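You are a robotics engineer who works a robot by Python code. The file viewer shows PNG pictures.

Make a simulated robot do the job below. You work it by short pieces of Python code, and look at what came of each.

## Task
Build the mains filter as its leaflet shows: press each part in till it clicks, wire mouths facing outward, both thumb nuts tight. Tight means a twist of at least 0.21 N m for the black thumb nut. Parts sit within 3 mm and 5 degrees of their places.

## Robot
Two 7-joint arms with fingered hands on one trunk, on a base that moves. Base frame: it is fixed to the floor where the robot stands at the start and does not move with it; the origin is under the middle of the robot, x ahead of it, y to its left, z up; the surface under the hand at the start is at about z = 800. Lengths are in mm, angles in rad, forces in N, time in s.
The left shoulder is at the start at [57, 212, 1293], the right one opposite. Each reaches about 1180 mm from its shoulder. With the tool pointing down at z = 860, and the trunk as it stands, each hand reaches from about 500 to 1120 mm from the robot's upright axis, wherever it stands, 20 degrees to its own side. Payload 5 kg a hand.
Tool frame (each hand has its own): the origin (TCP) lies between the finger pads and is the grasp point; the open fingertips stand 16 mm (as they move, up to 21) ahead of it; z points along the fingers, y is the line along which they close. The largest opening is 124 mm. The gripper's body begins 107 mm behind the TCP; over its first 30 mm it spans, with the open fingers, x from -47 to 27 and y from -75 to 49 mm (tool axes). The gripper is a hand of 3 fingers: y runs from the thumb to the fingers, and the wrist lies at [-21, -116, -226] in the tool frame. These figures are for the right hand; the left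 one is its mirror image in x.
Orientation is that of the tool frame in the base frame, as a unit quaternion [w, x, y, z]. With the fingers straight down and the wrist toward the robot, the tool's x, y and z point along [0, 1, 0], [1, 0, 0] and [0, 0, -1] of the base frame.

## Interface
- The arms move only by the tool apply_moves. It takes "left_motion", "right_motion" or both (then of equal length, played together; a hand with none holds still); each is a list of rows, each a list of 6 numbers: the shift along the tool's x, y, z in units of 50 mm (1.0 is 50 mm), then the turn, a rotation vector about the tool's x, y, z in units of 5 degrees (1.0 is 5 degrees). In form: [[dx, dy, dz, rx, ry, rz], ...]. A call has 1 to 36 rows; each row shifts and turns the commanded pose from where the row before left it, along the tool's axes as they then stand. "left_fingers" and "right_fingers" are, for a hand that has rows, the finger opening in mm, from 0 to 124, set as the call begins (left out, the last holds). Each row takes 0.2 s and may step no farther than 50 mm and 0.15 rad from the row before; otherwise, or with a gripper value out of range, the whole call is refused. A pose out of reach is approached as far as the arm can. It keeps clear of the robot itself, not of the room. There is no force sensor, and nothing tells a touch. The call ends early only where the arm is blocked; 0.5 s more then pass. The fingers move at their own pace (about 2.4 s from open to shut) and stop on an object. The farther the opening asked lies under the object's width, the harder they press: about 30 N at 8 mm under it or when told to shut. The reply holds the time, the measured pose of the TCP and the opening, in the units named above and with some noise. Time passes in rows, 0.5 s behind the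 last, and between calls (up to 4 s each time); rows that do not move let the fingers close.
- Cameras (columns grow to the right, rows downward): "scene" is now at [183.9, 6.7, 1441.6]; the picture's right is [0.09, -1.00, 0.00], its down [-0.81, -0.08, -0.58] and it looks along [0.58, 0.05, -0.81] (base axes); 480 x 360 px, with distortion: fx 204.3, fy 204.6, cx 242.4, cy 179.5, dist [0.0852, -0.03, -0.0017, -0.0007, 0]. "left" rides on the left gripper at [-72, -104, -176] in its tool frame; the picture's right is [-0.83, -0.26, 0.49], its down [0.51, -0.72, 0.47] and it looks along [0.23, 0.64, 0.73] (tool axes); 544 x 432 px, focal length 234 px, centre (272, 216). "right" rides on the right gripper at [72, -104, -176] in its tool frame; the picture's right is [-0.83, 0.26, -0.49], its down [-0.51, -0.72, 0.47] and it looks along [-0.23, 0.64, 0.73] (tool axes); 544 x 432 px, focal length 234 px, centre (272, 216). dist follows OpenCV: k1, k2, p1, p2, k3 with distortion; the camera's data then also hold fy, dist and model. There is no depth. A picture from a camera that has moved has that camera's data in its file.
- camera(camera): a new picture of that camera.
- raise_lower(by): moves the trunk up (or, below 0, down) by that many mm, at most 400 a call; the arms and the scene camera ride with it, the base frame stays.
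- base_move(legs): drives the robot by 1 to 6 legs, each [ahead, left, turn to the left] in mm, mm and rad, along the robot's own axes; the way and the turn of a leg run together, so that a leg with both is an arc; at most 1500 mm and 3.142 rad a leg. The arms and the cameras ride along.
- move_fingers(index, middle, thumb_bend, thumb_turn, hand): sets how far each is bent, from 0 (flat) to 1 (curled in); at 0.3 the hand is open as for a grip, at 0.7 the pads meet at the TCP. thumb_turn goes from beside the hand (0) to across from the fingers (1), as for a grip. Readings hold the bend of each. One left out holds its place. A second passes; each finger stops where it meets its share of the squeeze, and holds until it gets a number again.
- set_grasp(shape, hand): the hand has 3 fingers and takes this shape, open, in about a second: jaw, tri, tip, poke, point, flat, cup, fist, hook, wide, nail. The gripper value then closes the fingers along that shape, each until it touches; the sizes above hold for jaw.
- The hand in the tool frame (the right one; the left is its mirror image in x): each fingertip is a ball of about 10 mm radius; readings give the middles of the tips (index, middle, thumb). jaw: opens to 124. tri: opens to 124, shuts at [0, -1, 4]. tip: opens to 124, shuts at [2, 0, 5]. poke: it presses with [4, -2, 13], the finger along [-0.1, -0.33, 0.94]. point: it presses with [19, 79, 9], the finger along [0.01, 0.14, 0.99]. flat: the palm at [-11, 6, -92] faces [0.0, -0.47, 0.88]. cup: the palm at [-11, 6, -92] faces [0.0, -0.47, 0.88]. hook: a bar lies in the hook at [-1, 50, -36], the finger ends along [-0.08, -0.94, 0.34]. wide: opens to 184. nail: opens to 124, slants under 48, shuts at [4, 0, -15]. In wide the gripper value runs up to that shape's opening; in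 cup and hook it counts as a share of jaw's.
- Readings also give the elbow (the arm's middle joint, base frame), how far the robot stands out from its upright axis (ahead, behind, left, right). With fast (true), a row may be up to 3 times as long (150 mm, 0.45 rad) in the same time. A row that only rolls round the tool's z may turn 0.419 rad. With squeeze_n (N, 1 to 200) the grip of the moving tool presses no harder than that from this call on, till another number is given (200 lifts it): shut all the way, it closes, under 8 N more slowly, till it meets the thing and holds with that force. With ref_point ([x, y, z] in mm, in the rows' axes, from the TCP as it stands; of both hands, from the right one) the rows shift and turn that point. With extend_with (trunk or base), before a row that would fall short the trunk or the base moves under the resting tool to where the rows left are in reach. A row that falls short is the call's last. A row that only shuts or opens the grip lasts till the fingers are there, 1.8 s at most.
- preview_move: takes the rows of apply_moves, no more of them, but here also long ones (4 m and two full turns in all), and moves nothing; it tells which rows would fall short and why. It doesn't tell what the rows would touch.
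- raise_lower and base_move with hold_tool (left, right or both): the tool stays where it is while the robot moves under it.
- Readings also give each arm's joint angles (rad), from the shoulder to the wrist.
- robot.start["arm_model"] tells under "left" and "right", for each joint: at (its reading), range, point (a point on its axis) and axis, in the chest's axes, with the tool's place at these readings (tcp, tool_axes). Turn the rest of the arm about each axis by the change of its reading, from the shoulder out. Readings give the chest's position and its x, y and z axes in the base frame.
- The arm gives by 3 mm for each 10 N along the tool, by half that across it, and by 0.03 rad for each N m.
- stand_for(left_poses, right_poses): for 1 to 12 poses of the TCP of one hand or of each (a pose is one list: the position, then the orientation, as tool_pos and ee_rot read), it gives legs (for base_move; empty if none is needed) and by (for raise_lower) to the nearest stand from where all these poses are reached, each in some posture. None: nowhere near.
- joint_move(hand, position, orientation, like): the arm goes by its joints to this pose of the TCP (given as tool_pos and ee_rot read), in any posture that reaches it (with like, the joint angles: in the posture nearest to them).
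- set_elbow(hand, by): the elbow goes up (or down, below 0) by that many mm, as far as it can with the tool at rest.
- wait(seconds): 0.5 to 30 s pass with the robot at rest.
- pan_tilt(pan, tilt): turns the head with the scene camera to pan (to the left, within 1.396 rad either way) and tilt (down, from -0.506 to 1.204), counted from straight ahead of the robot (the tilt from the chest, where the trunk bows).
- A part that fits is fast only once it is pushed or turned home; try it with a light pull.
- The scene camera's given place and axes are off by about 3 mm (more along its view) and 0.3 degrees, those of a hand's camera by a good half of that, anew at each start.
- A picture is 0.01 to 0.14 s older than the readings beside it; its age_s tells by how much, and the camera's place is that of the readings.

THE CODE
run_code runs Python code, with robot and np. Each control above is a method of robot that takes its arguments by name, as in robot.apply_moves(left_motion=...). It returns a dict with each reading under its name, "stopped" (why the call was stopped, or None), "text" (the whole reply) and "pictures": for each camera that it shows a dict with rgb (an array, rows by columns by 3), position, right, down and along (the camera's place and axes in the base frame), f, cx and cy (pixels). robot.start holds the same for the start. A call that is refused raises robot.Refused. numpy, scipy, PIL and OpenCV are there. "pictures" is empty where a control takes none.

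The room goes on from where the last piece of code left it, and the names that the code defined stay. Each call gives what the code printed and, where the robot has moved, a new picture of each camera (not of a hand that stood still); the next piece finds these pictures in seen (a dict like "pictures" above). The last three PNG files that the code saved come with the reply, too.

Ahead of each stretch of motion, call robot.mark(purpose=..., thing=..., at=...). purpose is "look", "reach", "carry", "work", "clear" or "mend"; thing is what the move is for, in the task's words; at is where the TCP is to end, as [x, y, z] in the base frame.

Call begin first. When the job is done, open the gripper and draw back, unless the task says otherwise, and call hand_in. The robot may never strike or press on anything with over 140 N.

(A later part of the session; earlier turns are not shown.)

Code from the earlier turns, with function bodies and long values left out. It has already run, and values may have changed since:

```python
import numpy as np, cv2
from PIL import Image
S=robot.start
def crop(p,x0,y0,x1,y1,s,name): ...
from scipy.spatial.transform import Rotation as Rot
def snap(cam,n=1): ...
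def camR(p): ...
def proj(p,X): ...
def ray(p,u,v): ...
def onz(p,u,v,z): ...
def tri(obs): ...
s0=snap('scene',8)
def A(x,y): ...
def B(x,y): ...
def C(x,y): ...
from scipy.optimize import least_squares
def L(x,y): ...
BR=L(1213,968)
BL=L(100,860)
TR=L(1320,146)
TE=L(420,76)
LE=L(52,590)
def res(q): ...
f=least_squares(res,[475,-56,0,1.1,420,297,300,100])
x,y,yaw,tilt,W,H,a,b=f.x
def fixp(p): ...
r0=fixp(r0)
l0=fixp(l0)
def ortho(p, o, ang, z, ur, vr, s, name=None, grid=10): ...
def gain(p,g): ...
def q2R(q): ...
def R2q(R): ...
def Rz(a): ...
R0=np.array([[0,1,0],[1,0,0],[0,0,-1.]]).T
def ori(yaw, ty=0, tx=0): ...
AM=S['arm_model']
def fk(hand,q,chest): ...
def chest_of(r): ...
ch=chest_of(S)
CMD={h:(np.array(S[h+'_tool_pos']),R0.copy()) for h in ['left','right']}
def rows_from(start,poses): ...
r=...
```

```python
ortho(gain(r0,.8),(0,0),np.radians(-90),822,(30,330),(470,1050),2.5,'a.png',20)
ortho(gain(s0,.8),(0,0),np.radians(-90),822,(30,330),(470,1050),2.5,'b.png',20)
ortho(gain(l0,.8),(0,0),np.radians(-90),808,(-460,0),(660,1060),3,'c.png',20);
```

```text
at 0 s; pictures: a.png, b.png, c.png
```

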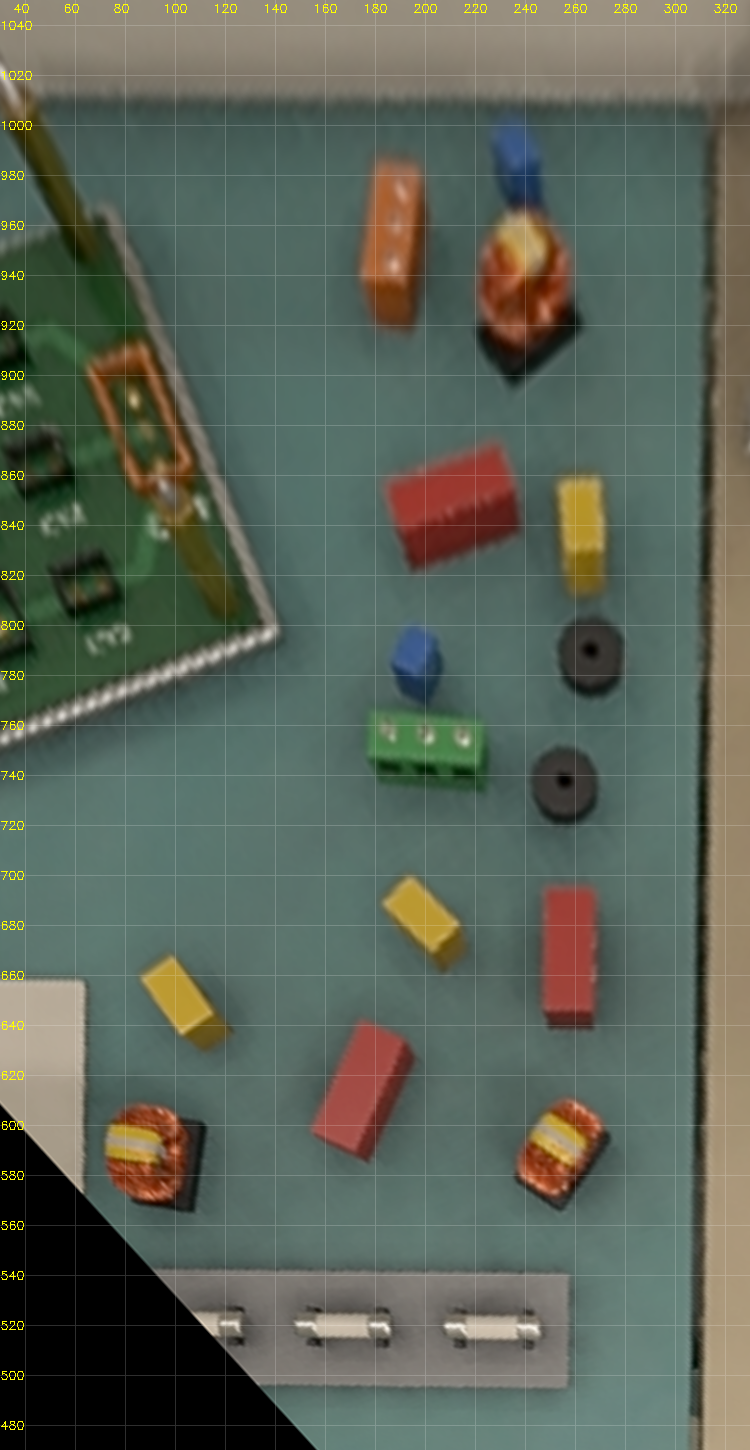

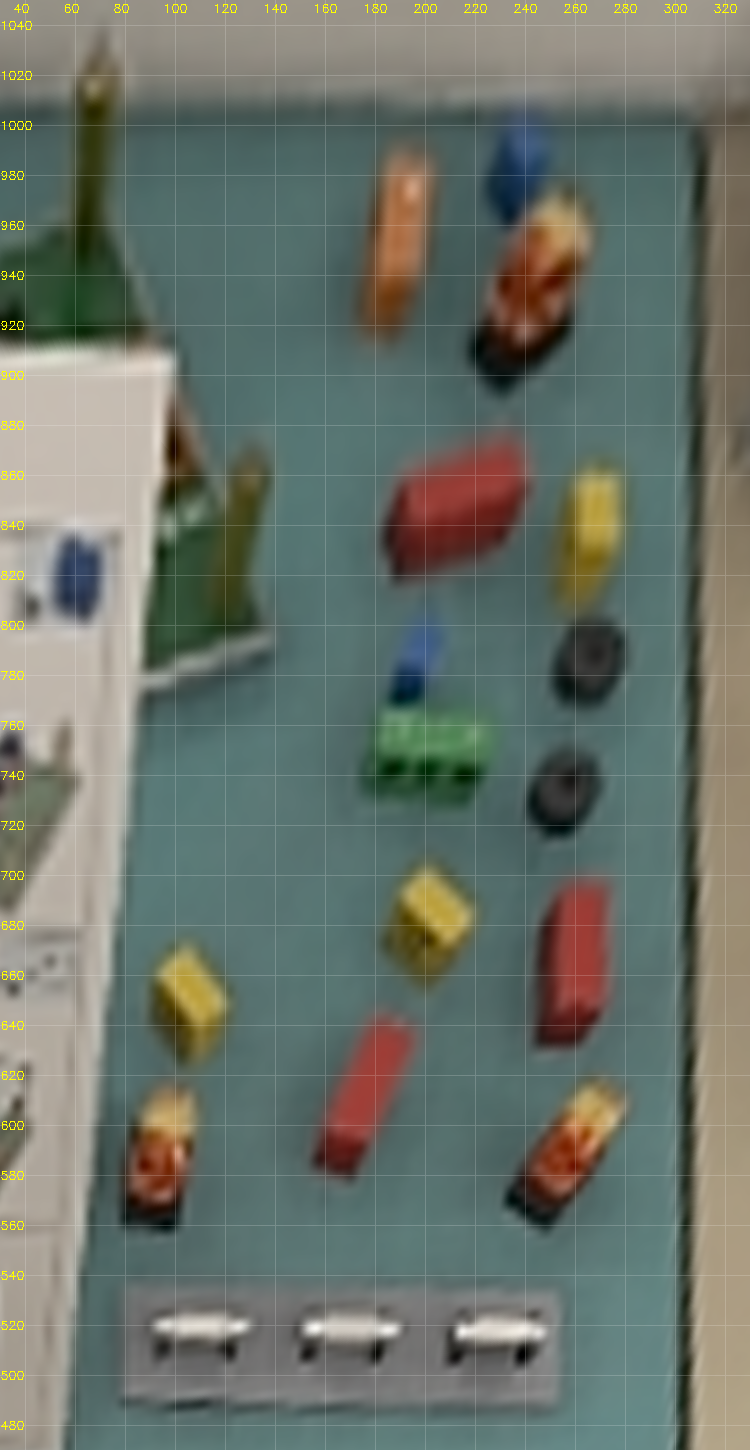

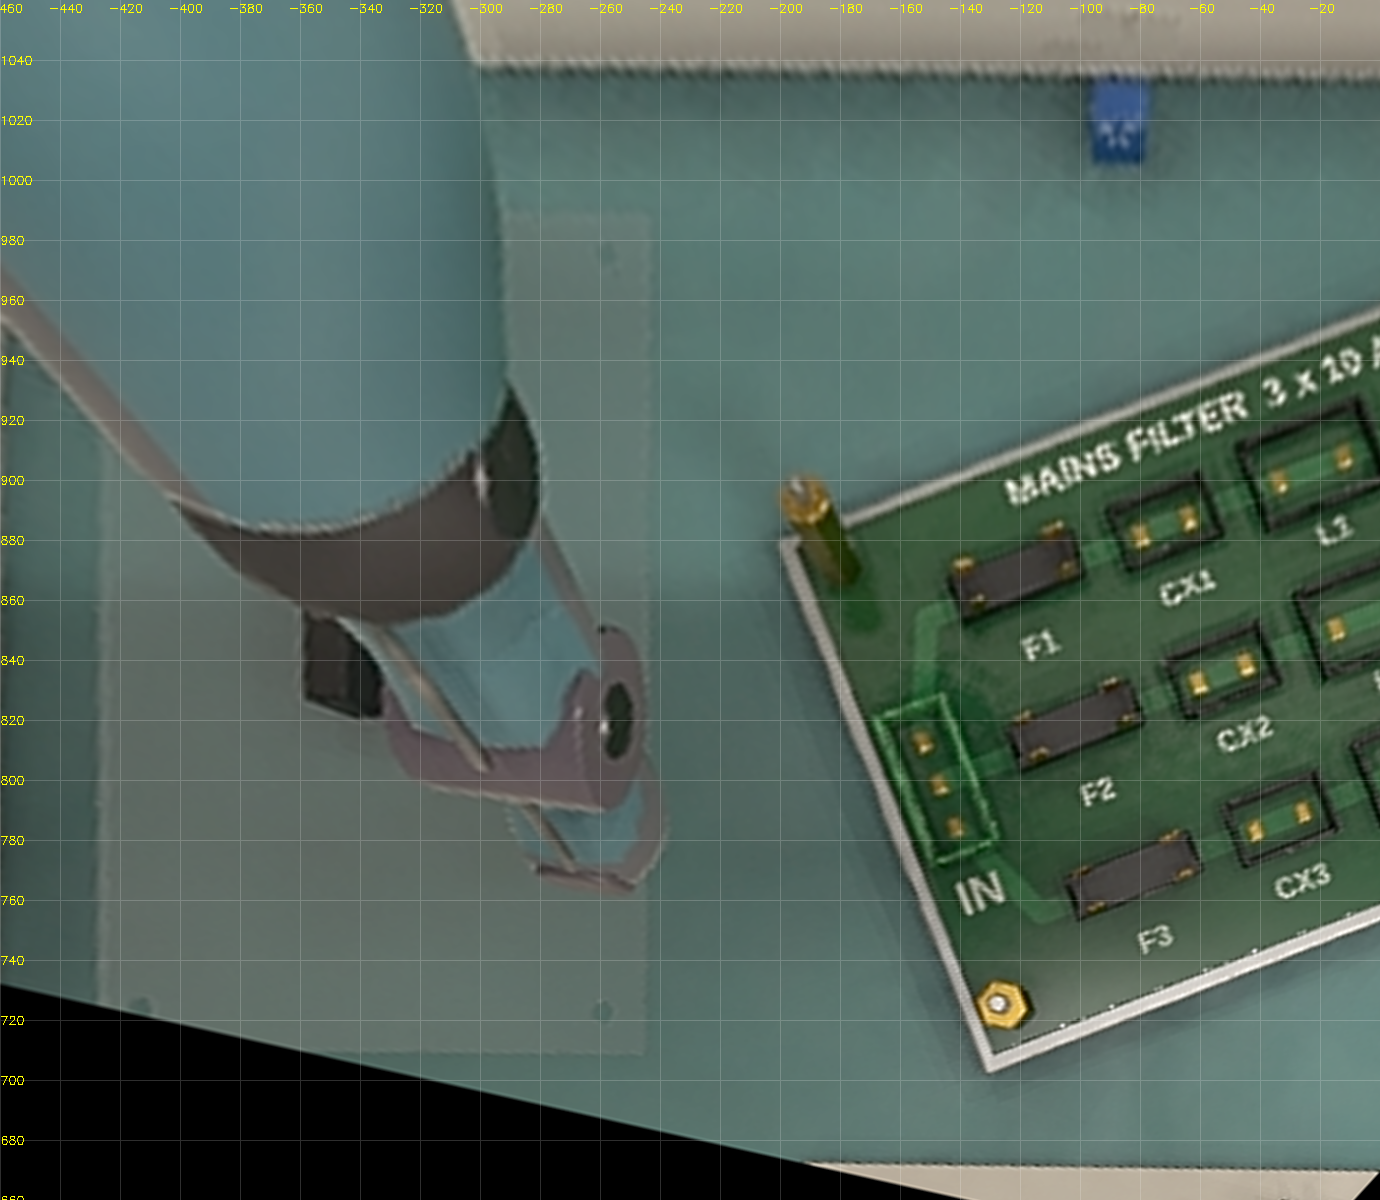

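```python
def rotm(a,th):
    K=np.array([[0,-a[2],a[1]],[a[2],0,-a[0]],[-a[1],a[0],0]]); return np.eye(3)+np.sin(th)*K+(1-np.cos(th))*K@K
MP={h:(np.array(AM[h]['point']),np.array(AM[h]['axis'])/np.linalg.norm(AM[h]['axis'],axis=1)[:,None],np.array(AM[h]['at']),np.array(AM[h]['range'])) for h in AM}
def fk(hand,q,chest,jac=False):
    PP,AA,at,_=MP[hand]; R=np.eye(3); t=np.zeros(3); pts=np.zeros((7,3)); ax=np.zeros((7,3))
    for i in range(7):
        p=PP[i]; pts[i]=R@p+t; ax[i]=R@AA[i]
        Ri=rotm(AA[i],q[i]-at[i]); t=R@(p-Ri@p)+t; R=R@Ri
    cp,cR=chest; m=AM[hand]
    tcp=cp+cR@(R@np.array(m['tcp'])+t); Rt=cR@R@np.array(m['tool_axes']).T
    pts=cp+pts@cR.T
    if jac:
        ax=ax@cR.T; J=np.vstack([np.cross(ax,tcp-pts).T/300,ax.T]); return tcp,Rt,pts,J
    return tcp,Rt,pts
def ik(hand,q,p,R,chest,it=30):
    q=np.array(q,float)
    for k in range(it):
        t,Rt,P,J=fk(hand,q,chest,True)
        e=np.r_[(np.array(p)-t)/300,Rot.from_matrix(R@Rt.T).as_rotvec()]
        if np.linalg.norm(e)<1e-3: return q,True
        dq=J.T@np.linalg.solve(J@J.T+1e-4*np.eye(6),e); m=np.abs(dq).max()
        q=q+dq*min(1,0.4/m)
    return q,False
def wrap(q): 
    q=(q+np.pi)%(2*np.pi)-np.pi; return q
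def selfmotion(hand,q,p,R,chest,n=90,step=0.12):
    out=[];prev=None
    q,ok=ik(hand,q,p,R,chest,100)
    if not ok: return out
    for k in range(n):
        t,Rt,P,J=fk(hand,q,chest,True); out.append((wrap(q),P))
        nv=np.linalg.svd(J)[2][-1]
        if prev is not None and nv@prev<0: nv=-nv
        prev=nv; q,ok=ik(hand,q+step*nv,p,R,chest)
        if k>10 and np.abs(wrap(q-out[0][0])).max()<step*0.7: break
    return out
LO=np.array([472.7,-55.5,806.]); LE_=np.array([0.015,1,0]); LU=np.array([np.cos(1.056),-0.015*np.cos(1.056),np.sin(1.056)])
def dleaf(X):
    X=np.atleast_2d(X)-LO; a=np.clip(X@LE_,0,421); b=np.clip(X@LU,0,302)
    return np.linalg.norm(X-a[:,None]*LE_-b[:,None]*LU,axis=1)
def spheres(hand,P,p,R):
    sx=1 if hand=='right' else -1
    el,wr,sh=P[3],P[5],P[1]
    C=[sh+(el-sh)*f for f in (.3,.6,.8)]+[el+(wr-el)*f for f in (0,.2,.4,.55,.7,.85,1)]
    r=[65,65,65, 85,62,78,84,70,52,62]
    for c,rr in [((-21,-80,-178),48),((-12,-45,-140),45),((-8,0,-115),38),((-5,25,-90),35),((72,-104,-176),24),((35,-95,-180),25),((0,-40,-70),22),((0,35,-45),25)]:
        C.append(p+R@(np.array(c)*[sx,1,1])); r.append(rr)
    return np.array(C),np.array(r,float)
def clear(hand,P,p,R):
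    C,r=spheres(hand,P,np.array(p,float),R)
    return min((dleaf(C)-r).min(),(1036-C[:,0]-r).min(),(478-C[:,1]-r).min(),(C[:-2,2]-r[:-2]-880).min())
def chest_at(bx,by,hd,dz=0):
    Rb=Rz(hd); return (np.array([bx,by,dz])+Rb@ch[0],Rb@ch[1])
def margin(hand,q): rg=MP[hand][3]; return np.minimum(q-rg[:,0],rg[:,1]-q).min()
def variants(q):
    out=[]
    for a in (0,1):
        for b in (0,1):
            z=q.copy()
            if a: z[0]+=np.pi; z[1]=np.pi-z[1]; z[2]+=np.pi
            if b: z[4]+=np.pi; z[5]=-z[5]; z[6]+=np.pi
            out.append(wrap(z))
    return out
qr=np.array(S['right_joint angles'])
def study(p,R,chest,hand='right',q0=None):
    sm=selfmotion(hand,qr if q0 is None else q0,p,R,chest,n=140,step=0.15); res={}
    for q,P in sm:
        for z in variants(q):
            if margin(hand,z)>0.03 and z[3]>0:
                key=('A' if z[1]<np.pi/2 else 'B')+('+' if z[5]>0 else '-')
                c=clear(hand,P,p,R)
                res.setdefault(key,[]).append((c,z,P[3]))
    return res
KP={'fuse':((519,-227,825),ori(0)),'fuseL':((519,-110,825),ori(0)),'F3':((767,82,833),ori(21,20)),'F3v':((767,82,833),ori(21,0)),'F3x':((767,82,833),ori(21,0,15)),'F1':((864,120,833),ori(21)),'F2':((815,101,833),ori(21)),'redA':((669,-258,825),ori(90)),'yelB':((683,-200,825),ori(137)),'yelB2':((683,-200,825),ori(-43)),'OUT':((888,-86,835),ori(-69)),'cover':((850,335,830),ori(90)),'blueA':((1014,86,825),ori(90,-10))}
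for base in [(0,0,0,0),(60,-200,20,0)]:
    cst=chest_at(*base); print(base)
    for k,(p,R) in KP.items():
        res=study(p,R,cst)
        for kk,v in sorted(res.items()):
            b=max(v,key=lambda a:a[0]); zs=[a[2][2] for a in v if a[0]>10]
            print('  ',k,kk,len(v),'best',round(b[0]),b[1].round(1),b[2].round(),'ok elbow z',(round(min(zs)),round(max(zs))) if zs else None)
```

```text
(0, 0, 0, 0)
   fuse A+ 17 best 0 [ 0.5  0.9 -0.5  2.3 -2.8  1.4 -2.2] [ 114. -578.  987.] ok elbow z None
   fuse A- 34 best 0 [ 0.5  0.9 -0.5  2.3  0.3 -1.4  0.9] [ 114. -578.  987.] ok elbow z None
   fuse B- 7 best 0 [-0.9  2.2  0.5  2.3  0.3 -1.   2. ] [ 365. -577. 1345.] ok elbow z None
   fuseL A+ 10 best 0 [ 2.1  0.6 -2.5  2.3 -2.8  1.2 -1. ] [ 463. -466. 1334.] ok elbow z None
   fuseL A- 31 best 0 [ 2.1  0.6 -2.5  2.3  0.4 -1.2  2.2] [ 463. -466. 1334.] ok elbow z None
   fuseL B+ 1 best 0 [-1.1  2.5  0.8  2.3 -2.8  1.2 -1.1] [ 446. -494. 1301.] ok elbow z None
   fuseL B- 1 best 0 [-1.1  2.5  0.8  2.3  0.4 -1.2  2.1] [ 446. -494. 1301.] ok elbow z None
   F3 A+ 26 best 1 [ 2.1  0.3 -2.3  1.6 -2.4  0.3 -1.4] [ 520. -340. 1324.] ok elbow z None
   F3 A- 32 best 1 [ 2.1  0.3 -2.3  1.6  0.8 -0.3  1.7] [ 520. -340. 1324.] ok elbow z None
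   F3v A+ 18 best -17 [ 2.2  0.1 -2.5  1.6 -2.3  0.5 -1.4] [ 528. -251. 1380.] ok elbow z None
   F3v A- 26 best -17 [ 2.2  0.1 -2.5  1.6  0.8 -0.5  1.8] [ 528. -251. 1380.] ok elbow z None
   F3x A+ 21 best -2 [ 2.2  0.  -2.5  1.4 -1.5  0.5 -2.1] [ 529. -210. 1387.] ok elbow z None
   F3x A- 27 best -2 [ 2.2  0.  -2.5  1.4  1.6 -0.5  1. ] [ 529. -210. 1387.] ok elbow z None
   F1 A+ 17 best 8 [ 2.1 -0.  -2.5  1.2 -1.9  0.4 -1.8] [ 534. -187. 1347.] ok elbow z None
   F1 A- 24 best 8 [ 2.1 -0.  -2.5  1.2  1.2 -0.4  1.4] [ 534. -187. 1347.] ok elbow z None
   F2 A+ 19 best 8 [ 2.1  0.1 -2.4  1.4 -2.2  0.5 -1.6] [ 533. -233. 1357.] ok elbow z None
   F2 A- 26 best 8 [ 2.1  0.1 -2.4  1.4  1.  -0.5  1.5] [ 533. -233. 1357.] ok elbow z None
   redA A+ 30 best 0 [ 2.2  0.8 -2.5  1.6 -0.4  0.6  1.5] [ 403. -542. 1343.] ok elbow z None
   redA A- 30 best 0 [ 2.2  0.8 -2.5  1.6  2.7 -0.6 -1.7] [ 403. -542. 1343.] ok elbow z None
   redA B+ 9 best 0 [-0.8  2.5  0.4  1.6  0.1  0.6  1.1] [ 440. -482. 1400.] ok elbow z None
   redA B- 5 best 0 [-0.9  2.4  0.6  1.6  2.8 -0.6 -1.7] [ 411. -532. 1356.] ok elbow z None
   yelB A+ 21 best 0 [ 2.1  0.5 -2.5  1.3 -0.4  1.1  0.9] [ 490. -415. 1347.] ok elbow z None
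   yelB A- 20 best 0 [ 2.1  0.5 -2.5  1.3  2.8 -1.1 -2.2] [ 490. -415. 1347.] ok elbow z None
   yelB2 A+ 22 best 0 [ 2.2  0.5 -2.4  1.9 -2.2  1.2 -0.7] [ 477. -437. 1358.] ok elbow z None
   yelB2 A- 31 best 0 [ 2.2  0.5 -2.4  1.9  0.9 -1.2  2.4] [ 477. -437. 1358.] ok elbow z None
   yelB2 B+ 1 best 0 [-1.1  2.5  0.9  1.9 -2.3  1.4 -0.8] [ 458. -477. 1304.] ok elbow z None
   yelB2 B- 1 best 0 [-1.1  2.5  0.9  1.9  0.8 -1.4  2.3] [ 458. -477. 1304.] ok elbow z None
   OUT A+ 21 best 10 [ 2.   0.1 -2.3  1.  -1.7  1.3 -0.9] [ 538. -230. 1291.] ok elbow z None
   OUT A- 27 best 10 [ 2.   0.1 -2.3  1.   1.4 -1.3  2.2] [ 538. -230. 1291.] ok elbow z None
(60, -200, 20, 0)
   fuseL A+ 19 best 0 [ 2.   0.4 -2.4  2.4 -2.5  1.5 -0.6] [ 667. -386. 1299.] ok elbow z None
   fuseL A- 31 best 0 [ 2.   0.4 -2.4  2.4  0.6 -1.5  2.6] [ 667. -386. 1299.] ok elbow z None
   F3 A+ 22 best 1 [ 2.   0.5 -2.2  1.7 -2.6  0.6 -1.1] [ 666. -403. 1304.] ok elbow z None
   F3 A- 29 best 1 [ 2.   0.5 -2.2  1.7  0.6 -0.6  2.1] [ 666. -403. 1304.] ok elbow z None
   F3v A+ 16 best -17 [ 2.2  0.1 -2.5  1.7 -2.3  0.7 -1.1] [ 640. -261. 1400.] ok elbow z None
   F3v A- 28 best -17 [ 2.2  0.1 -2.5  1.7  0.8 -0.7  2.1] [ 640. -261. 1400.] ok elbow z None
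   F3x A+ 19 best -2 [ 2.2  0.2 -2.4  1.5 -1.7  0.7 -1.7] [ 647. -273. 1382.] ok elbow z None
   F3x A- 27 best -2 [ 2.2  0.2 -2.4  1.5  1.4 -0.7  1.5] [ 647. -273. 1382.] ok elbow z None
   F1 A+ 16 best 8 [ 2.1  0.2 -2.4  1.4 -2.1  0.7 -1.5] [ 650. -262. 1342.] ok elbow z None
   F1 A- 26 best 8 [ 2.1  0.2 -2.4  1.4  1.1 -0.7  1.7] [ 650. -262. 1342.] ok elbow z None
   F2 A+ 15 best 8 [ 2.1  0.2 -2.4  1.5 -2.2  0.7 -1.3] [ 655. -288. 1351.] ok elbow z None
   F2 A- 26 best 8 [ 2.1  0.2 -2.4  1.5  0.9 -0.7  1.8] [ 655. -288. 1351.] ok elbow z None
   redA A+ 32 best 0 [ 2.2  1.1 -2.5  2.  -1.2  0.3  2.3] [ 549. -693. 1324.] ok elbow z None
   redA A- 32 best 0 [ 2.2  1.1 -2.5  2.   1.9 -0.3 -0.8] [ 549. -693. 1324.] ok elbow z None
   redA B+ 24 best 0 [-0.7  2.4  0.1  2.   0.8  0.2  0.6] [ 605. -560. 1443.] ok elbow z None
   redA B- 18 best 0 [-0.7  2.4  0.1  2.  -2.3 -0.2 -2.6] [ 605. -560. 1443.] ok elbow z None
   yelB A+ 23 best 0 [ 2.2  0.8 -2.5  1.7 -0.6  0.8  1.3] [ 631. -553. 1350.] ok elbow z None
   yelB A- 23 best 0 [ 2.2  0.8 -2.5  1.7  2.6 -0.8 -1.8] [ 631. -553. 1350.] ok elbow z None
   yelB B+ 7 best 0 [-0.8  2.5  0.5  1.7 -0.3  0.7  1.1] [ 639. -504. 1394.] ok elbow z None
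   yelB B- 6 best 0 [-0.9  2.5  0.5  1.7  2.8 -0.7 -2. ] [ 637. -521. 1380.] ok elbow z None
   yelB2 A+ 17 best 0 [ 2.1  0.6 -2.4  2.1 -2.1  1.5 -0.4] [ 657. -462. 1342.] ok elbow z None
   yelB2 A- 17 best 0 [ 2.1  0.6 -2.4  2.1  1.  -1.5  2.8] [ 657. -462. 1342.] ok elbow z None
   yelB2 B+ 1 best 0 [-1.1  2.5  0.8  2.1 -2.2  1.5 -0.4] [ 655. -484. 1316.] ok elbow z None
   yelB2 B- 1 best 0 [-1.1  2.5  0.8  2.1  1.  -1.5  2.7] [ 655. -484. 1316.] ok elbow z None
   OUT A+ 16 best 10 [ 2.1  0.3 -2.3  1.3 -1.6  1.4 -0.6] [ 661. -310. 1314.] ok elbow z None
   OUT A- 16 best 10 [ 2.1  0.3 -2.3  1.3  1.5 -1.4  2.6] [ 661. -310. 1314.] ok elbow z None
   blueA A+ 43 best -22 [ 1.6  0.1 -1.   0.4 -1.6  1.   1.9] [ 622. -252. 1135.] ok elbow z None
   blueA A- 46 best -22 [ 1.6  0.1 -1.   0.4  1.5 -1.  -1.2] [ 622. -252. 1135.] ok elbow z None
at 0 s; pictures: none, as the robot has not moved
```

```python
def draw_spheres(p,C,r,im,s):
    for c,rr in zip(C,r):
        d=c-p['position']; L_=np.linalg.norm(d); d/=L_
        if L_<rr*1.2: continue
        a=np.cross(d,[0,0,1]); a/=np.linalg.norm(a); b=np.cross(d,a); al=np.arcsin(rr/L_)
        th=np.linspace(0,2*np.pi,40); D=d*np.cos(al)+np.sin(al)*(np.outer(np.cos(th),a)+np.outer(np.sin(th),b))
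        if (D@p['along']).min()<0.4: continue
        uv=(proj(p,p['position']+300*D)+.5)*s-.5
        cv2.polylines(im,[uv.round().astype(np.int32)],True,(255,0,0),1)
im=cv2.resize(s0['rgb'],None,fx=3,fy=3,interpolation=cv2.INTER_CUBIC)
for h in ['left','right']:
    t,R,P=fk(h,S[h+'_joint angles'],ch); C_,r_=spheres(h,P,t,R); draw_spheres(s0,C_,r_,im,3)
Image.fromarray(im).save('a.png'); print(onz(s0,225,346,40))
```

```text
[114.9  90.7  40. ]
at 0 s; pictures: a.png
```

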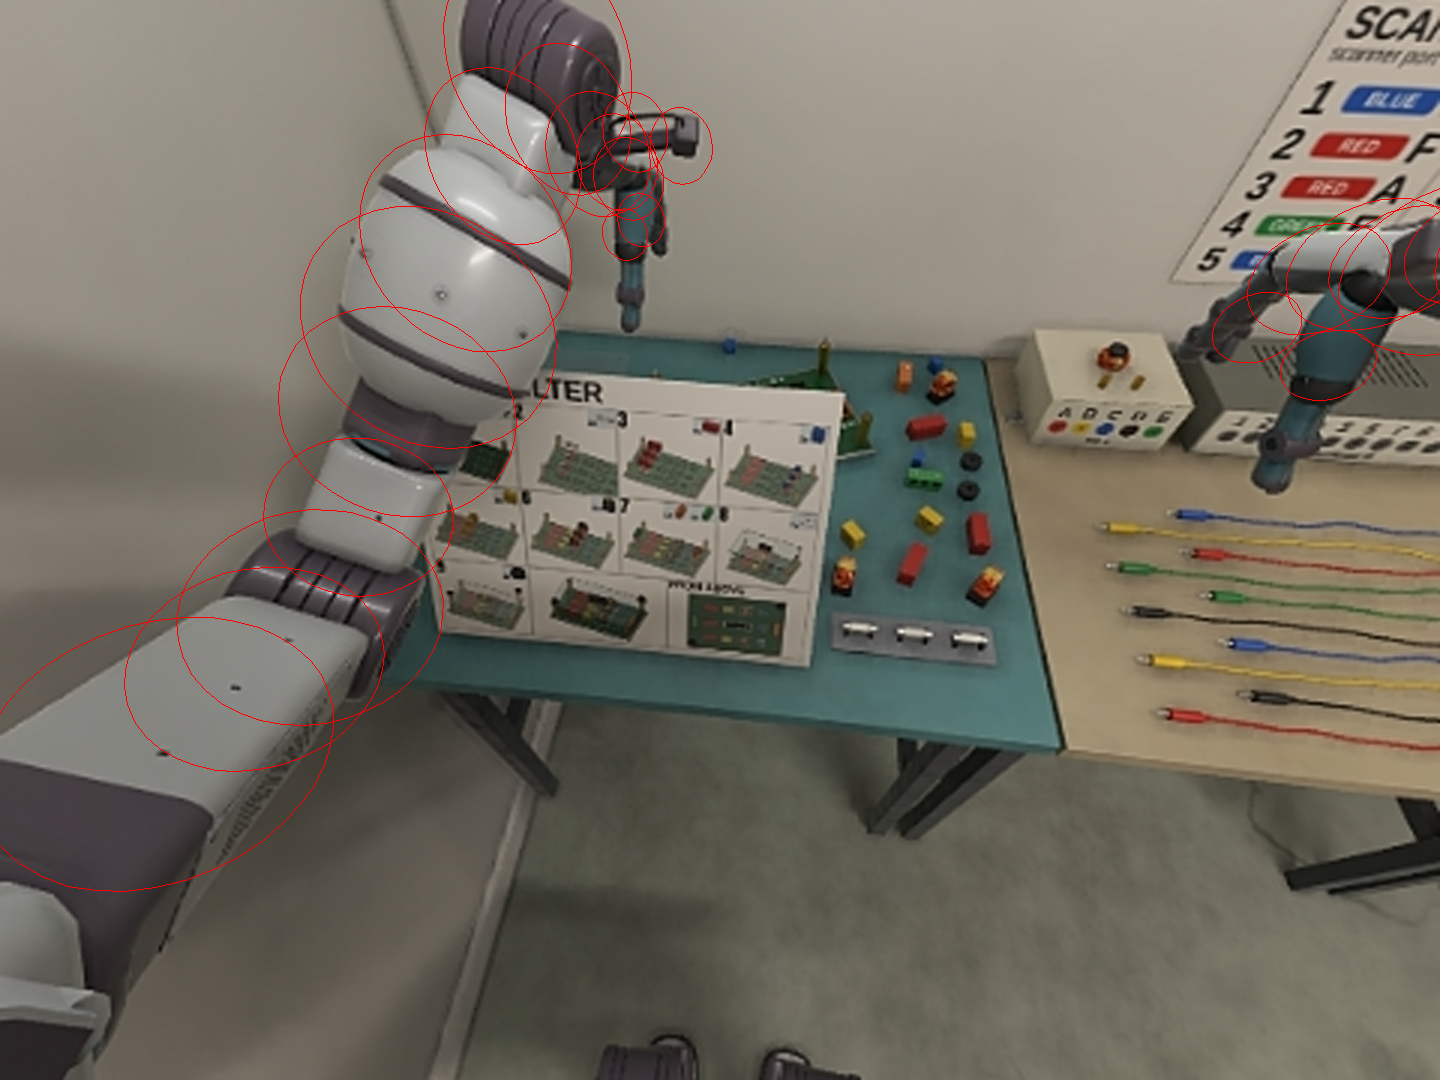

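```python
def spheres(hand,P,p,R):
    sx=1 if hand=='right' else -1
    el,wr,sh=P[3],P[5],P[1]
    C=[sh+(el-sh)*f for f in (.3,.6,.8)]+[el+(wr-el)*f for f in (0,.2,.38,.57,.85,1)]
    r=[60,60,60, 80,55,50,82,47,58]
    for c,rr in [((-21,-80,-178),45),((-12,-45,-140),42),((-8,0,-115),36),((-5,25,-90),33),((72,-104,-176),20),((35,-95,-180),22),((0,-40,-70),22),((0,35,-45),25)]:
        C.append(p+R@(np.array(c)*[sx,1,1])); r.append(rr)
    return np.array(C),np.array(r,float)
def clear(hand,P,p,R,det=False):
    C,r=spheres(hand,P,np.array(p,float),R)
    d=np.minimum.reduce([dleaf(C)-r,1036-C[:,0]-r,478-C[:,1]-r,np.r_[C[:9,2]-r[:9]-900,np.full(8,999)]])
    return (d.min(),int(d.argmin())) if det else d.min()
qA=np.array([1.8,0.6,-2.0,1.7,0.6,-0.8,1.5])
def study(p,R,chest,hand='right',key='A-'):
    out=[]
    for q0 in (qA,qr,np.array([1.2,.5,-1,1.5,2,-1,-1])):
        sm=selfmotion(hand,q0,p,R,chest,n=110,step=0.2)
        if sm: break
    for q,P in sm:
        for z in variants(q):
            if margin(hand,z)>0.03 and z[3]>0 and ('A' if z[1]<np.pi/2 else 'B')+('+' if z[5]>0 else '-')==key:
                out.append((clear(hand,P,p,R),z,P[3]))
    return out
KP={'fuse':((519,-227,825),ori(0)),'fuseL':((519,-110,825),ori(0)),'F3':((767,82,833),ori(21,20)),'F3x':((767,82,833),ori(21,0,15)),'F3_111':((767,82,833),ori(111)),'F2':((815,101,833),ori(21)),'CX3':((786,34,838),ori(21,12)),'L3':((805,-15,845),ori(21)),'IN':((798,146,835),ori(21)),'redA':((669,-258,825),ori(90)),'yelB':((683,-200,825),ori(137)),'yelB2':((683,-200,825),ori(-43)),'chokeA':((587,-95,835),ori(84,20)),'OUT':((888,-86,835),ori(-69)),'cover':((850,335,830),ori(90)),'blueA':((1014,86,825),ori(90,-22)),'nut95':((724,121,872),ori(95)),'nut200':((724,121,872),ori(200))}
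for base in [(0,0,0,0),(50,-250,20,60),(120,-330,25,60)]:
    cst=chest_at(*base); print(base)
    for k,(p,R) in KP.items():
        v=study(p,R,cst)
        if not v: print('  ',k,'none'); continue
        b=max(v,key=lambda a:a[0]+a[2][2]*1e-3); zs=[a[2][2] for a in v if a[0]>8]
        print('  ',k,'best',round(b[0]),b[1].round(1),b[2].round(),'ok elbow z',(round(min(zs)),round(max(zs))) if zs else None)
```

```text
(0, 0, 0, 0)
   fuse best 92 [ 2.1  1.  -2.5  2.3  0.3 -1.1  1.9] [ 343. -597. 1317.] ok elbow z (1011, 1317)
   fuseL best 26 [ 2.2  0.6 -2.5  2.3  0.4 -1.2  2.2] [ 469. -455. 1346.] ok elbow z (997, 1346)
   F3 best 16 [ 1.5  0.5 -1.5  1.6  0.9 -0.8  0.9] [ 450. -414. 1105.] ok elbow z (1007, 1364)
   F3x best 44 [ 2.2  0.  -2.5  1.4  1.7 -0.5  1. ] [ 527. -201. 1394.] ok elbow z (1212, 1394)
   F3_111 best 53 [ 2.   0.2 -2.2  1.1  2.7 -0.9 -1.6] [ 535. -265. 1281.] ok elbow z (1074, 1281)
   F2 best 27 [ 2.2  0.1 -2.5  1.4  1.  -0.4  1.6] [ 531. -215. 1372.] ok elbow z (1253, 1372)
   CX3 best 25 [ 2.2  0.3 -2.5  1.6  0.7 -0.3  1.9] [ 520. -314. 1376.] ok elbow z (1000, 1376)
   L3 best 27 [ 2.2  0.3 -2.5  1.6  0.8 -0.4  1.6] [ 516. -317. 1391.] ok elbow z (1010, 1391)
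   IN best 16 [ 2.2 -0.  -2.5  1.4  1.  -0.5  1.6] [ 531. -185. 1370.] ok elbow z (1314, 1370)
   redA best 92 [ 2.2 -0.2  2.5  1.6 -1.6 -1.3 -2.8] [ 522. -118. 1371.] ok elbow z (1015, 1371)
   yelB best 92 [ 2.1  0.5 -2.4  1.3  2.7 -1.1 -2.2] [ 483. -433. 1330.] ok elbow z (1001, 1330)
   yelB2 best 25 [ 2.2  0.5 -2.5  1.9  0.9 -1.2  2.4] [ 482. -422. 1374.] ok elbow z (999, 1374)
   chokeA best 46 [ 2.1  0.6 -2.4  1.7  2.7 -0.6 -1.2] [ 460. -471. 1338.] ok elbow z (994, 1338)
   OUT best 49 [ 2.1  0.  -2.5  1.   1.6 -1.2  2.2] [ 537. -205. 1314.] ok elbow z (1136, 1314)
   cover none
   blueA none
   nut95 best 24 [ 2.1  0.2 -2.3  1.4  2.8 -0.5 -1.3] [ 530. -274. 1355.] ok elbow z (1126, 1355)
   nut200 best 50 [ 2.  -0.2 -2.5  0.7  2.6 -1.7 -2.8] [ 517.  -72. 1291.] ok elbow z (1191, 1291)
(50, -250, 20, 60)
   fuse best 93 [ 1.9  0.5 -2.5  2.4  0.4 -1.5  2.6] [ 651. -500. 1318.] ok elbow z (1002, 1318)
   fuseL best 26 [ 2.   0.2 -2.5  2.2  0.6 -1.4  2.7] [ 649. -344. 1351.] ok elbow z (1014, 1351)
   F3 best 21 [ 2.1  0.2 -2.5  1.5  0.4 -0.5  2.5] [ 646. -329. 1379.] ok elbow z (996, 1379)
   F3x best 44 [ 2.1  0.  -2.5  1.3  1.5 -0.6  1.4] [ 623. -257. 1391.] ok elbow z (1093, 1391)
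   F3_111 best 100 [ 1.9  0.2 -2.3  1.1  2.7 -0.6 -1.4] [ 646. -336. 1308.] ok elbow z (1007, 1308)
   F2 best 34 [ 2.1  0.  -2.5  1.3  1.  -0.6  1.8] [ 627. -262. 1371.] ok elbow z (1097, 1371)
   CX3 best 25 [ 2.1  0.2 -2.5  1.6  0.6 -0.5  2.2] [ 650. -354. 1391.] ok elbow z (990, 1391)
   L3 best 27 [ 2.1  0.3 -2.5  1.6  0.8 -0.7  2. ] [ 651. -368. 1400.] ok elbow z (996, 1400)
   IN best 16 [ 2.  -0.  -2.5  1.3  1.1 -0.7  1.8] [ 613. -228. 1363.] ok elbow z (1248, 1363)
   redA best 92 [ 2.1  0.9 -2.5  1.9  2.1 -0.2 -0.9] [ 596. -663. 1373.] ok elbow z (1008, 1373)
   yelB best 92 [ 2.1  0.6 -2.5  1.6  2.8 -0.7 -2. ] [ 647. -522. 1384.] ok elbow z (1011, 1384)
   yelB2 best 25 [ 2.1  0.4 -2.5  1.9  1.1 -1.3  2.8] [ 656. -416. 1387.] ok elbow z (1091, 1387)
   chokeA best 46 [ 2.1  0.6 -2.5  1.8  2.8 -0.2 -1. ] [ 649. -516. 1369.] ok elbow z (1014, 1369)
   OUT best 89 [ 2.   0.1 -2.4  1.   1.6 -1.4  2.5] [ 633. -281. 1328.] ok elbow z (1033, 1328)
   cover none
   blueA none
   nut95 best 24 [ 2.1  0.1 -2.4  1.3  2.8 -0.3 -1.1] [ 639. -306. 1389.] ok elbow z (1017, 1389)
   nut200 none
(120, -330, 25, 60)
   fuse best 93 [ 1.9  0.2 -2.5  2.4  0.6 -1.6  2.9] [ 728. -385. 1319.] ok elbow z (989, 1319)
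   fuseL best 26 [ 2.1 -0.1 -2.5  2.2  0.9 -1.4  3. ] [ 665. -240. 1391.] ok elbow z (1064, 1391)
   F3 best 21 [ 2.1  0.1 -2.5  1.6  0.5 -0.6  2.6] [ 709. -325. 1385.] ok elbow z (1000, 1385)
   F3x best 44 [ 2.1 -0.  -2.5  1.4  1.4 -0.7  1.6] [ 685. -274. 1388.] ok elbow z (1031, 1388)
   F3_111 best 100 [ 2.   0.2 -2.4  1.2  2.8 -0.5 -1.3] [ 717. -345. 1336.] ok elbow z (996, 1336)
   F2 best 34 [ 2.   0.  -2.4  1.4  1.  -0.8  1.9] [ 689. -279. 1365.] ok elbow z (1012, 1365)
   CX3 best 25 [ 2.1  0.2 -2.5  1.6  0.6 -0.7  2.3] [ 720. -358. 1391.] ok elbow z (1010, 1391)
   L3 best 27 [ 2.1  0.2 -2.4  1.7  0.8 -0.8  2.1] [ 725. -377. 1395.] ok elbow z (995, 1395)
   IN best 16 [ 2.1 -0.1 -2.5  1.3  1.1 -0.7  1.9] [ 653. -220. 1379.] ok elbow z (1200, 1379)
   redA best 92 [ 2.1  0.9 -2.5  2.1  0.7 -0.2  0.6] [ 703. -688. 1363.] ok elbow z (1009, 1363)
   yelB best 92 [ 2.1  0.6 -2.5  1.8  2.7 -0.5 -1.8] [ 738. -551. 1384.] ok elbow z (1001, 1384)
   yelB2 best 25 [ 1.9  0.4 -2.3  2.   1.1 -1.6  2.9] [ 739. -447. 1326.] ok elbow z (1153, 1326)
   chokeA best 46 [ 2.1  0.5 -2.5  1.9 -0.9 -0.   2.8] [ 741. -489. 1385.] ok elbow z (1001, 1385)
   OUT best 98 [ 2.   0.  -2.5  1.1  1.7 -1.4  2.7] [ 697. -294. 1351.] ok elbow z (1142, 1351)
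   cover none
   blueA best 14 [ 1.9  0.1 -2.4  0.7  2.7 -0.3 -1.2] [ 697. -309. 1276.] ok elbow z (1072, 1276)
   nut95 best 24 [ 2.1  0.1 -2.5  1.4  2.8 -0.2 -0.9] [ 697. -302. 1409.] ok elbow z (995, 1409)
   nut200 best 57 [ 1.8 -0.3 -2.5  0.4  2.8 -1.7 -2.5] [ 586. -157. 1255.] ok elbow z (1181, 1255)
at 0 s; pictures: none, as the robot has not moved
```

```python
import time
KP['fuseX']=((519,-110,825),ori(0,0,15))
for base in [(110,-150,5,60),(130,-200,12,60),(150,-220,15,70),(150,-120,0,70)]:
    cst=chest_at(*base); print(base)
    for k,(p,R) in KP.items():
        v=study(p,R,cst)
        if not v: print('  ',k,'none'); continue
        b=max(v,key=lambda a:a[0]+a[2][2]*1e-3); zs=[a[2][2] for a in v if a[0]>8]
        m=min(v,key=lambda a:abs(a[1][2]+1.7))
        print('  ',k,'best',round(b[0]),'ok z',(round(min(zs)),round(max(zs))) if zs else None,'mid',round(m[0]),m[1].round(1),m[2].round())
```

```text
(110, -150, 5, 60)
   fuse best 93 ok z (989, 1273) mid 92 [ 1.2  0.9 -1.7  2.4  0.  -1.6  1.7] [ 440. -685. 1113.]
   fuseL best 26 ok z (1004, 1328) mid 26 [ 1.2  0.6 -1.7  2.3  0.1 -1.8  1.8] [ 503. -563. 1058.]
   F3 best 21 ok z (1010, 1380) mid 21 [ 1.5  0.4 -1.6  1.7  0.5 -0.8  1.4] [ 601. -471. 1141.]
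   F3x best 44 ok z (1103, 1408) mid 33 [ 1.6  0.2 -1.7  1.5  0.8 -1.2  1.2] [ 631. -380. 1174.]
   F3_111 best 100 ok z (993, 1343) mid 98 [ 1.6  0.2 -1.7  1.3  1.9 -0.9 -1. ] [ 635. -396. 1188.]
   F2 best 34 ok z (1089, 1405) mid 24 [ 1.5  0.2 -1.7  1.5  0.5 -1.1  1.3] [ 625. -382. 1160.]
   CX3 best 25 ok z (1016, 1392) mid 25 [ 1.6  0.4 -1.8  1.7  0.6 -0.9  1.4] [ 617. -485. 1185.]
   L3 best 27 ok z (1013, 1403) mid 27 [ 1.6  0.4 -1.7  1.7  0.5 -1.1  1.3] [ 614. -495. 1184.]
   IN best 16 ok z (1238, 1400) mid -8 [ 1.6  0.1 -1.7  1.5  0.6 -1.1  1.4] [ 632. -338. 1176.]
   redA best 92 ok z (1007, 1381) mid 92 [ 1.5  1.  -1.7  1.9  1.6 -0.7 -0.8] [ 470. -719. 1219.]
   yelB best 92 ok z (1012, 1388) mid 92 [ 1.6  0.7 -1.7  1.7  1.9 -1.1 -1.6] [ 566. -614. 1213.]
   yelB2 best 25 ok z (1060, 1386) mid 25 [ 1.4  0.6 -1.6  2.   0.5 -1.9  2.2] [ 546. -573. 1120.]
   chokeA best 46 ok z (996, 1375) mid 46 [ 1.5  0.7 -1.7  1.9  1.6 -0.7 -0.3] [ 543. -623. 1174.]
   OUT best 98 ok z (1080, 1371) mid 77 [ 1.6  0.2 -1.7  1.2  0.8 -1.8  2.4] [ 635. -366. 1183.]
   cover none
   blueA best 14 ok z (1070, 1261) mid 14 [ 1.6  0.  -1.6  0.7  1.8 -0.6 -1.1] [ 633. -305. 1186.]
   nut95 best 24 ok z (1012, 1403) mid 24 [ 1.6  0.3 -1.7  1.5  1.5 -0.7 -0.4] [ 640. -407. 1203.]
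   nut200 best 85 ok z (1165, 1321) mid 53 [ 1.6 -0.2 -1.7  0.8  1.8 -1.8 -2.4] [ 613. -193. 1206.]
   fuseX best 25 ok z (1004, 1384) mid 25 [ 1.3  0.6 -1.7  2.3  0.5 -1.7  1.8] [ 531. -569. 1095.]
(130, -200, 12, 60)
   fuse best 93 ok z (994, 1253) mid 87 [ 1.1  0.8 -1.7  2.5 -0.  -1.7  1.8] [ 523. -673. 1092.]
   fuseL best 26 ok z (1011, 1349) mid 26 [ 1.1  0.5 -1.7  2.3  0.1 -1.9  1.9] [ 561. -545. 1038.]
   F3 best 21 ok z (989, 1385) mid 21 [ 1.5  0.4 -1.7  1.7  0.5 -0.9  1.6] [ 658. -477. 1150.]
   F3x best 44 ok z (1039, 1406) mid 44 [ 1.6  0.3 -1.6  1.5  0.8 -1.3  1.3] [ 676. -388. 1173.]
   F3_111 best 100 ok z (999, 1343) mid 100 [ 1.6  0.3 -1.7  1.3  1.8 -0.8 -0.9] [ 680. -416. 1185.]
   F2 best 34 ok z (1014, 1405) mid 34 [ 1.6  0.2 -1.7  1.5  0.6 -1.1  1.4] [ 679. -385. 1180.]
   CX3 best 25 ok z (989, 1393) mid 25 [ 1.6  0.5 -1.8  1.8  0.5 -1.   1.6] [ 671. -492. 1187.]
   L3 best 27 ok z (1004, 1401) mid 27 [ 1.5  0.5 -1.7  1.8  0.5 -1.2  1.4] [ 662. -506. 1172.]
   IN best 16 ok z (1187, 1399) mid -1 [ 1.5  0.2 -1.6  1.5  0.5 -1.2  1.4] [ 664. -348. 1151.]
   redA best 93 ok z (994, 1366) mid 92 [ 1.4  1.1 -1.7  2.   1.4 -0.6 -0.5] [ 531. -748. 1226.]
   yelB best 92 ok z (1008, 1381) mid 92 [ 1.5  0.8 -1.7  1.8  1.9 -1.1 -1.4] [ 615. -643. 1206.]
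   yelB2 best 25 ok z (1116, 1372) mid 25 [ 1.5  0.6 -1.8  2.1  0.6 -1.9  2.5] [ 640. -561. 1164.]
   chokeA best 46 ok z (1010, 1376) mid 46 [ 1.5  0.8 -1.7  2.   1.5 -0.6 -0.1] [ 612. -634. 1186.]
   OUT best 98 ok z (1124, 1371) mid 98 [ 1.7  0.2 -1.8  1.3  1.  -1.8  2.5] [ 688. -380. 1207.]
   cover none
   blueA best 14 ok z (1039, 1293) mid 14 [ 1.7  0.2 -1.8  0.9  1.7 -0.5 -0.9] [ 684. -346. 1204.]
   nut95 best 24 ok z (1000, 1420) mid 24 [ 1.6  0.3 -1.6  1.5  1.4 -0.7 -0.3] [ 682. -419. 1192.]
   nut200 best 85 ok z (1152, 1333) mid 69 [ 1.7 -0.1 -1.7  0.9  1.9 -1.7 -2.3] [ 651. -209. 1215.]
   fuseX best 25 ok z (1014, 1395) mid 25 [ 1.3  0.6 -1.7  2.3  0.5 -1.7  2. ] [ 614. -548. 1107.]
(150, -220, 15, 70)
   fuse best 93 ok z (993, 1241) mid 83 [ 1.1  0.8 -1.7  2.5 -0.  -1.8  1.9] [ 559. -662. 1083.]
   fuseL best 26 ok z (1008, 1320) mid 26 [ 1.1  0.5 -1.7  2.3  0.  -1.9  1.9] [ 587. -534. 1034.]
   F3 best 21 ok z (999, 1389) mid 21 [ 1.5  0.4 -1.7  1.7  0.4 -0.9  1.7] [ 690. -476. 1159.]
   F3x best 44 ok z (1014, 1408) mid 44 [ 1.5  0.3 -1.6  1.6  0.8 -1.3  1.3] [ 701. -390. 1173.]
   F3_111 best 100 ok z (991, 1355) mid 100 [ 1.6  0.3 -1.7  1.4  1.8 -0.7 -0.8] [ 714. -421. 1205.]
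   F2 best 34 ok z (994, 1407) mid 34 [ 1.6  0.3 -1.7  1.6  0.5 -1.2  1.5] [ 706. -385. 1186.]
   CX3 best 25 ok z (997, 1395) mid 25 [ 1.5  0.5 -1.6  1.8  0.4 -1.   1.5] [ 686. -501. 1159.]
   L3 best 27 ok z (1009, 1401) mid 27 [ 1.5  0.5 -1.7  1.8  0.5 -1.2  1.4] [ 692. -507. 1175.]
   IN best 16 ok z (1155, 1401) mid 9 [ 1.5  0.2 -1.6  1.5  0.5 -1.2  1.4] [ 689. -348. 1155.]
   redA best 93 ok z (1002, 1369) mid 92 [ 1.5  1.1 -1.8  2.1  1.3 -0.5 -0.4] [ 574. -754. 1246.]
   yelB best 92 ok z (998, 1389) mid 92 [ 1.5  0.8 -1.7  1.8  1.9 -1.  -1.4] [ 651. -651. 1220.]
   yelB2 best 25 ok z (1128, 1340) mid 25 [ 1.3  0.6 -1.7  2.1  0.5 -2.   2.5] [ 649. -568. 1128.]
   chokeA best 46 ok z (1005, 1382) mid 46 [ 1.4  0.8 -1.7  2.   1.4 -0.6 -0. ] [ 638. -641. 1176.]
   OUT best 98 ok z (1134, 1375) mid 98 [ 1.6  0.3 -1.7  1.3  1.  -1.8  2.6] [ 714. -388. 1207.]
   cover none
   blueA best 14 ok z (1028, 1314) mid 14 [ 1.6  0.2 -1.7  1.   1.5 -0.5 -0.7] [ 708. -369. 1193.]
   nut95 best 24 ok z (1002, 1442) mid 24 [ 1.6  0.3 -1.6  1.6  1.3 -0.7 -0.2] [ 710. -423. 1194.]
   nut200 best 85 ok z (1135, 1345) mid 80 [ 1.7 -0.1 -1.7  0.9  1.9 -1.7 -2.2] [ 678. -218. 1223.]
   fuseX best 25 ok z (1011, 1395) mid 25 [ 1.3  0.6 -1.7  2.3  0.5 -1.7  2. ] [ 642. -537. 1100.]
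(150, -120, 0, 70)
   fuse best 93 ok z (989, 1262) mid 92 [ 1.1  0.9 -1.7  2.5 -0.1 -1.6  1.7] [ 416. -686. 1115.]
   fuseL best 26 ok z (994, 1308) mid 26 [ 1.1  0.6 -1.7  2.4 -0.  -1.8  1.7] [ 474. -569. 1041.]
   F3 best 21 ok z (1015, 1403) mid 21 [ 1.5  0.4 -1.7  1.7  0.5 -0.8  1.5] [ 613. -472. 1147.]
   F3x best 44 ok z (1081, 1439) mid 42 [ 1.6  0.2 -1.7  1.6  0.8 -1.2  1.2] [ 653. -380. 1190.]
   F3_111 best 100 ok z (1003, 1354) mid 100 [ 1.6  0.2 -1.7  1.4  1.8 -0.8 -1. ] [ 652. -401. 1195.]
   F2 best 34 ok z (1077, 1410) mid 26 [ 1.5  0.2 -1.7  1.6  0.5 -1.2  1.3] [ 634. -387. 1149.]
   CX3 best 25 ok z (996, 1416) mid 25 [ 1.5  0.4 -1.7  1.8  0.5 -0.9  1.4] [ 614. -491. 1162.]
   L3 best 27 ok z (997, 1431) mid 27 [ 1.5  0.4 -1.7  1.8  0.5 -1.1  1.3] [ 612. -499. 1166.]
   IN best 16 ok z (1235, 1407) mid -5 [ 1.5  0.1 -1.7  1.5  0.5 -1.2  1.4] [ 646. -343. 1166.]
   redA best 92 ok z (1003, 1384) mid 92 [ 1.4  1.  -1.6  2.   1.6 -0.7 -0.8] [ 459. -714. 1216.]
   yelB best 92 ok z (1013, 1395) mid 92 [ 1.6  0.7 -1.7  1.7  1.9 -1.1 -1.6] [ 567. -614. 1216.]
   yelB2 best 25 ok z (1018, 1381) mid 25 [ 1.3  0.6 -1.6  2.1  0.4 -1.9  2.2] [ 532. -573. 1103.]
   chokeA best 46 ok z (997, 1377) mid 46 [ 1.4  0.7 -1.7  2.   1.6 -0.7 -0.3] [ 540. -622. 1173.]
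   OUT best 98 ok z (1094, 1378) mid 83 [ 1.6  0.2 -1.7  1.3  0.8 -1.8  2.4] [ 649. -374. 1178.]
   cover none
   blueA best 14 ok z (1043, 1292) mid 14 [ 1.6  0.1 -1.7  0.9  1.7 -0.5 -1. ] [ 658. -326. 1195.]
   nut95 best 24 ok z (988, 1447) mid 24 [ 1.6  0.2 -1.6  1.6  1.4 -0.8 -0.4] [ 643. -414. 1178.]
   nut200 best 85 ok z (1150, 1342) mid 62 [ 1.6 -0.2 -1.7  1.   1.8 -1.8 -2.3] [ 642. -210. 1199.]
   fuseX best 25 ok z (997, 1371) mid 25 [ 1.2  0.6 -1.7  2.3  0.4 -1.7  1.7] [ 514. -572. 1081.]
at 0 s; pictures: none, as the robot has not moved
```

```python
ql=np.array(S['left_joint angles'])
for dz in (0,60,75):
    o=[]
    for f in np.linspace(0,1,6):
        cst=chest_at(115*f,-200*f,12*f,dz); t,R,P=fk('left',ql,cst); o.append(round(clear('left',P,t,R)))
    print(dz,o,t)
print(robot.stand_for(right_poses=[list(KP[k][0])+R2q(KP[k][1]) for k in ['fuse','F3','F2','blueA','OUT']]))
```

```text
0 [10, 9, 4, 1, -1, -2] [ 879.8  130.7 1043.5]
60 [42, 64, 62, 60, 59, 58] [ 879.8  130.7 1103.5]
75 [42, 66, 76, 75, 74, 72] [ 879.8  130.7 1118.5]
{'stopped': None, 'text': 'legs: [[150.0, 150.0, 0.0]]\nby: 0.0', 'legs': [[150.0, 150.0, 0.0]], 'by': 0.0, 'pictures': {}}
at 0 s; pictures: scene
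```

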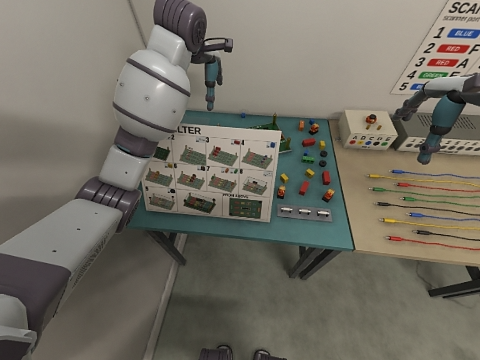

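```python
LAST=S
def show(r,hands=('right',)):
    global LAST; LAST=r
    s='t=%.1f stopped=%s'%(r['clock'],r['stopped'])
    for h in hands:
        s+='\n %s pos %s gap %s shape %s tips %s\n   q %s elbow %s'%(h,r[h+'_tool_pos'],r[h+'_finger_gap'],r[h+'_shape'],r[h+'_fingertips'],r[h+'_joint angles'],r[h+'_elbow'])
    print(s)
robot.mark(purpose='reach',thing='first fuse',at=[519,-227,826])
r=robot.raise_lower(by=60); print(r['text']); show(r,('left','right'))
t,R,P=fk('left',r['left_joint angles'],chest_of(r)); print(clear('left',P,t,R,True))
```

```text
clock: 1.3
left_tool_pos: [816.6, 165.7, 1096.8]
left_ee_rot: [-0.001, 0.707, 0.707, -0.002]
left_finger_gap: 123.5
left_shape: jaw
left_bend: [0.3, 0.3, 0.3, 0.97]
left_fingertips: [[-8.9, 70.6, 4.1], [16.1, 71.5, 5.0], [0.1, -72.0, 1.9]]
left_joint angles: [0.997, 0.267, -0.335, 1.646, 0.304, -1.695, 0.346]
left_elbow: [376.7, 326.0, 1052.5]
right_tool_pos: [598.5, -351.7, 1150.1]
right_ee_rot: [-0.001, 0.707, 0.707, -0.001]
right_finger_gap: 123.6
right_shape: jaw
right_bend: [0.3, 0.3, 0.3, 0.97]
right_fingertips: [[9.4, 70.8, 4.4], [-15.2, 72.2, 5.0], [0.0, -71.7, 2.7]]
right_joint angles: [-0.271, 2.087, 0.284, 2.187, 1.166, -0.735, 1.166]
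right_elbow: [165.8, -624.5, 1560.7]
trunk travel left (down, up): [-542.0, 21.0]
robot x, y, heading: [-0.8, -0.4, 0.007]
stands out: [912.0, 260.0, 409.0, 720.0]
chest position: [4.2, -0.6, 1363.0]
chest axes: [[0.9783, 0.0001, -0.2072], [-0.0001, 1.0, 0.0001], [0.2072, 0.0, 0.9783]]
head pan, tilt: [0.093, 0.949]
t=1.3 stopped=None
 left pos [816.6, 165.7, 1096.8] gap 123.5 shape jaw tips [[-8.9, 70.6, 4.1], [16.1, 71.5, 5.0], [0.1, -72.0, 1.9]]
   q [0.997, 0.267, -0.335, 1.646, 0.304, -1.695, 0.346] elbow [376.7, 326.0, 1052.5]
 right pos [598.5, -351.7, 1150.1] gap 123.6 shape jaw tips [[9.4, 70.8, 4.4], [-15.2, 72.2, 5.0], [0.0, -71.7, 2.7]]
   q [-0.271, 2.087, 0.284, 2.187, 1.166, -0.735, 1.166] elbow [165.8, -624.5, 1560.7]
(np.float64(71.23224169344095), 6)
at 1 s; pictures: scene, right, left
```

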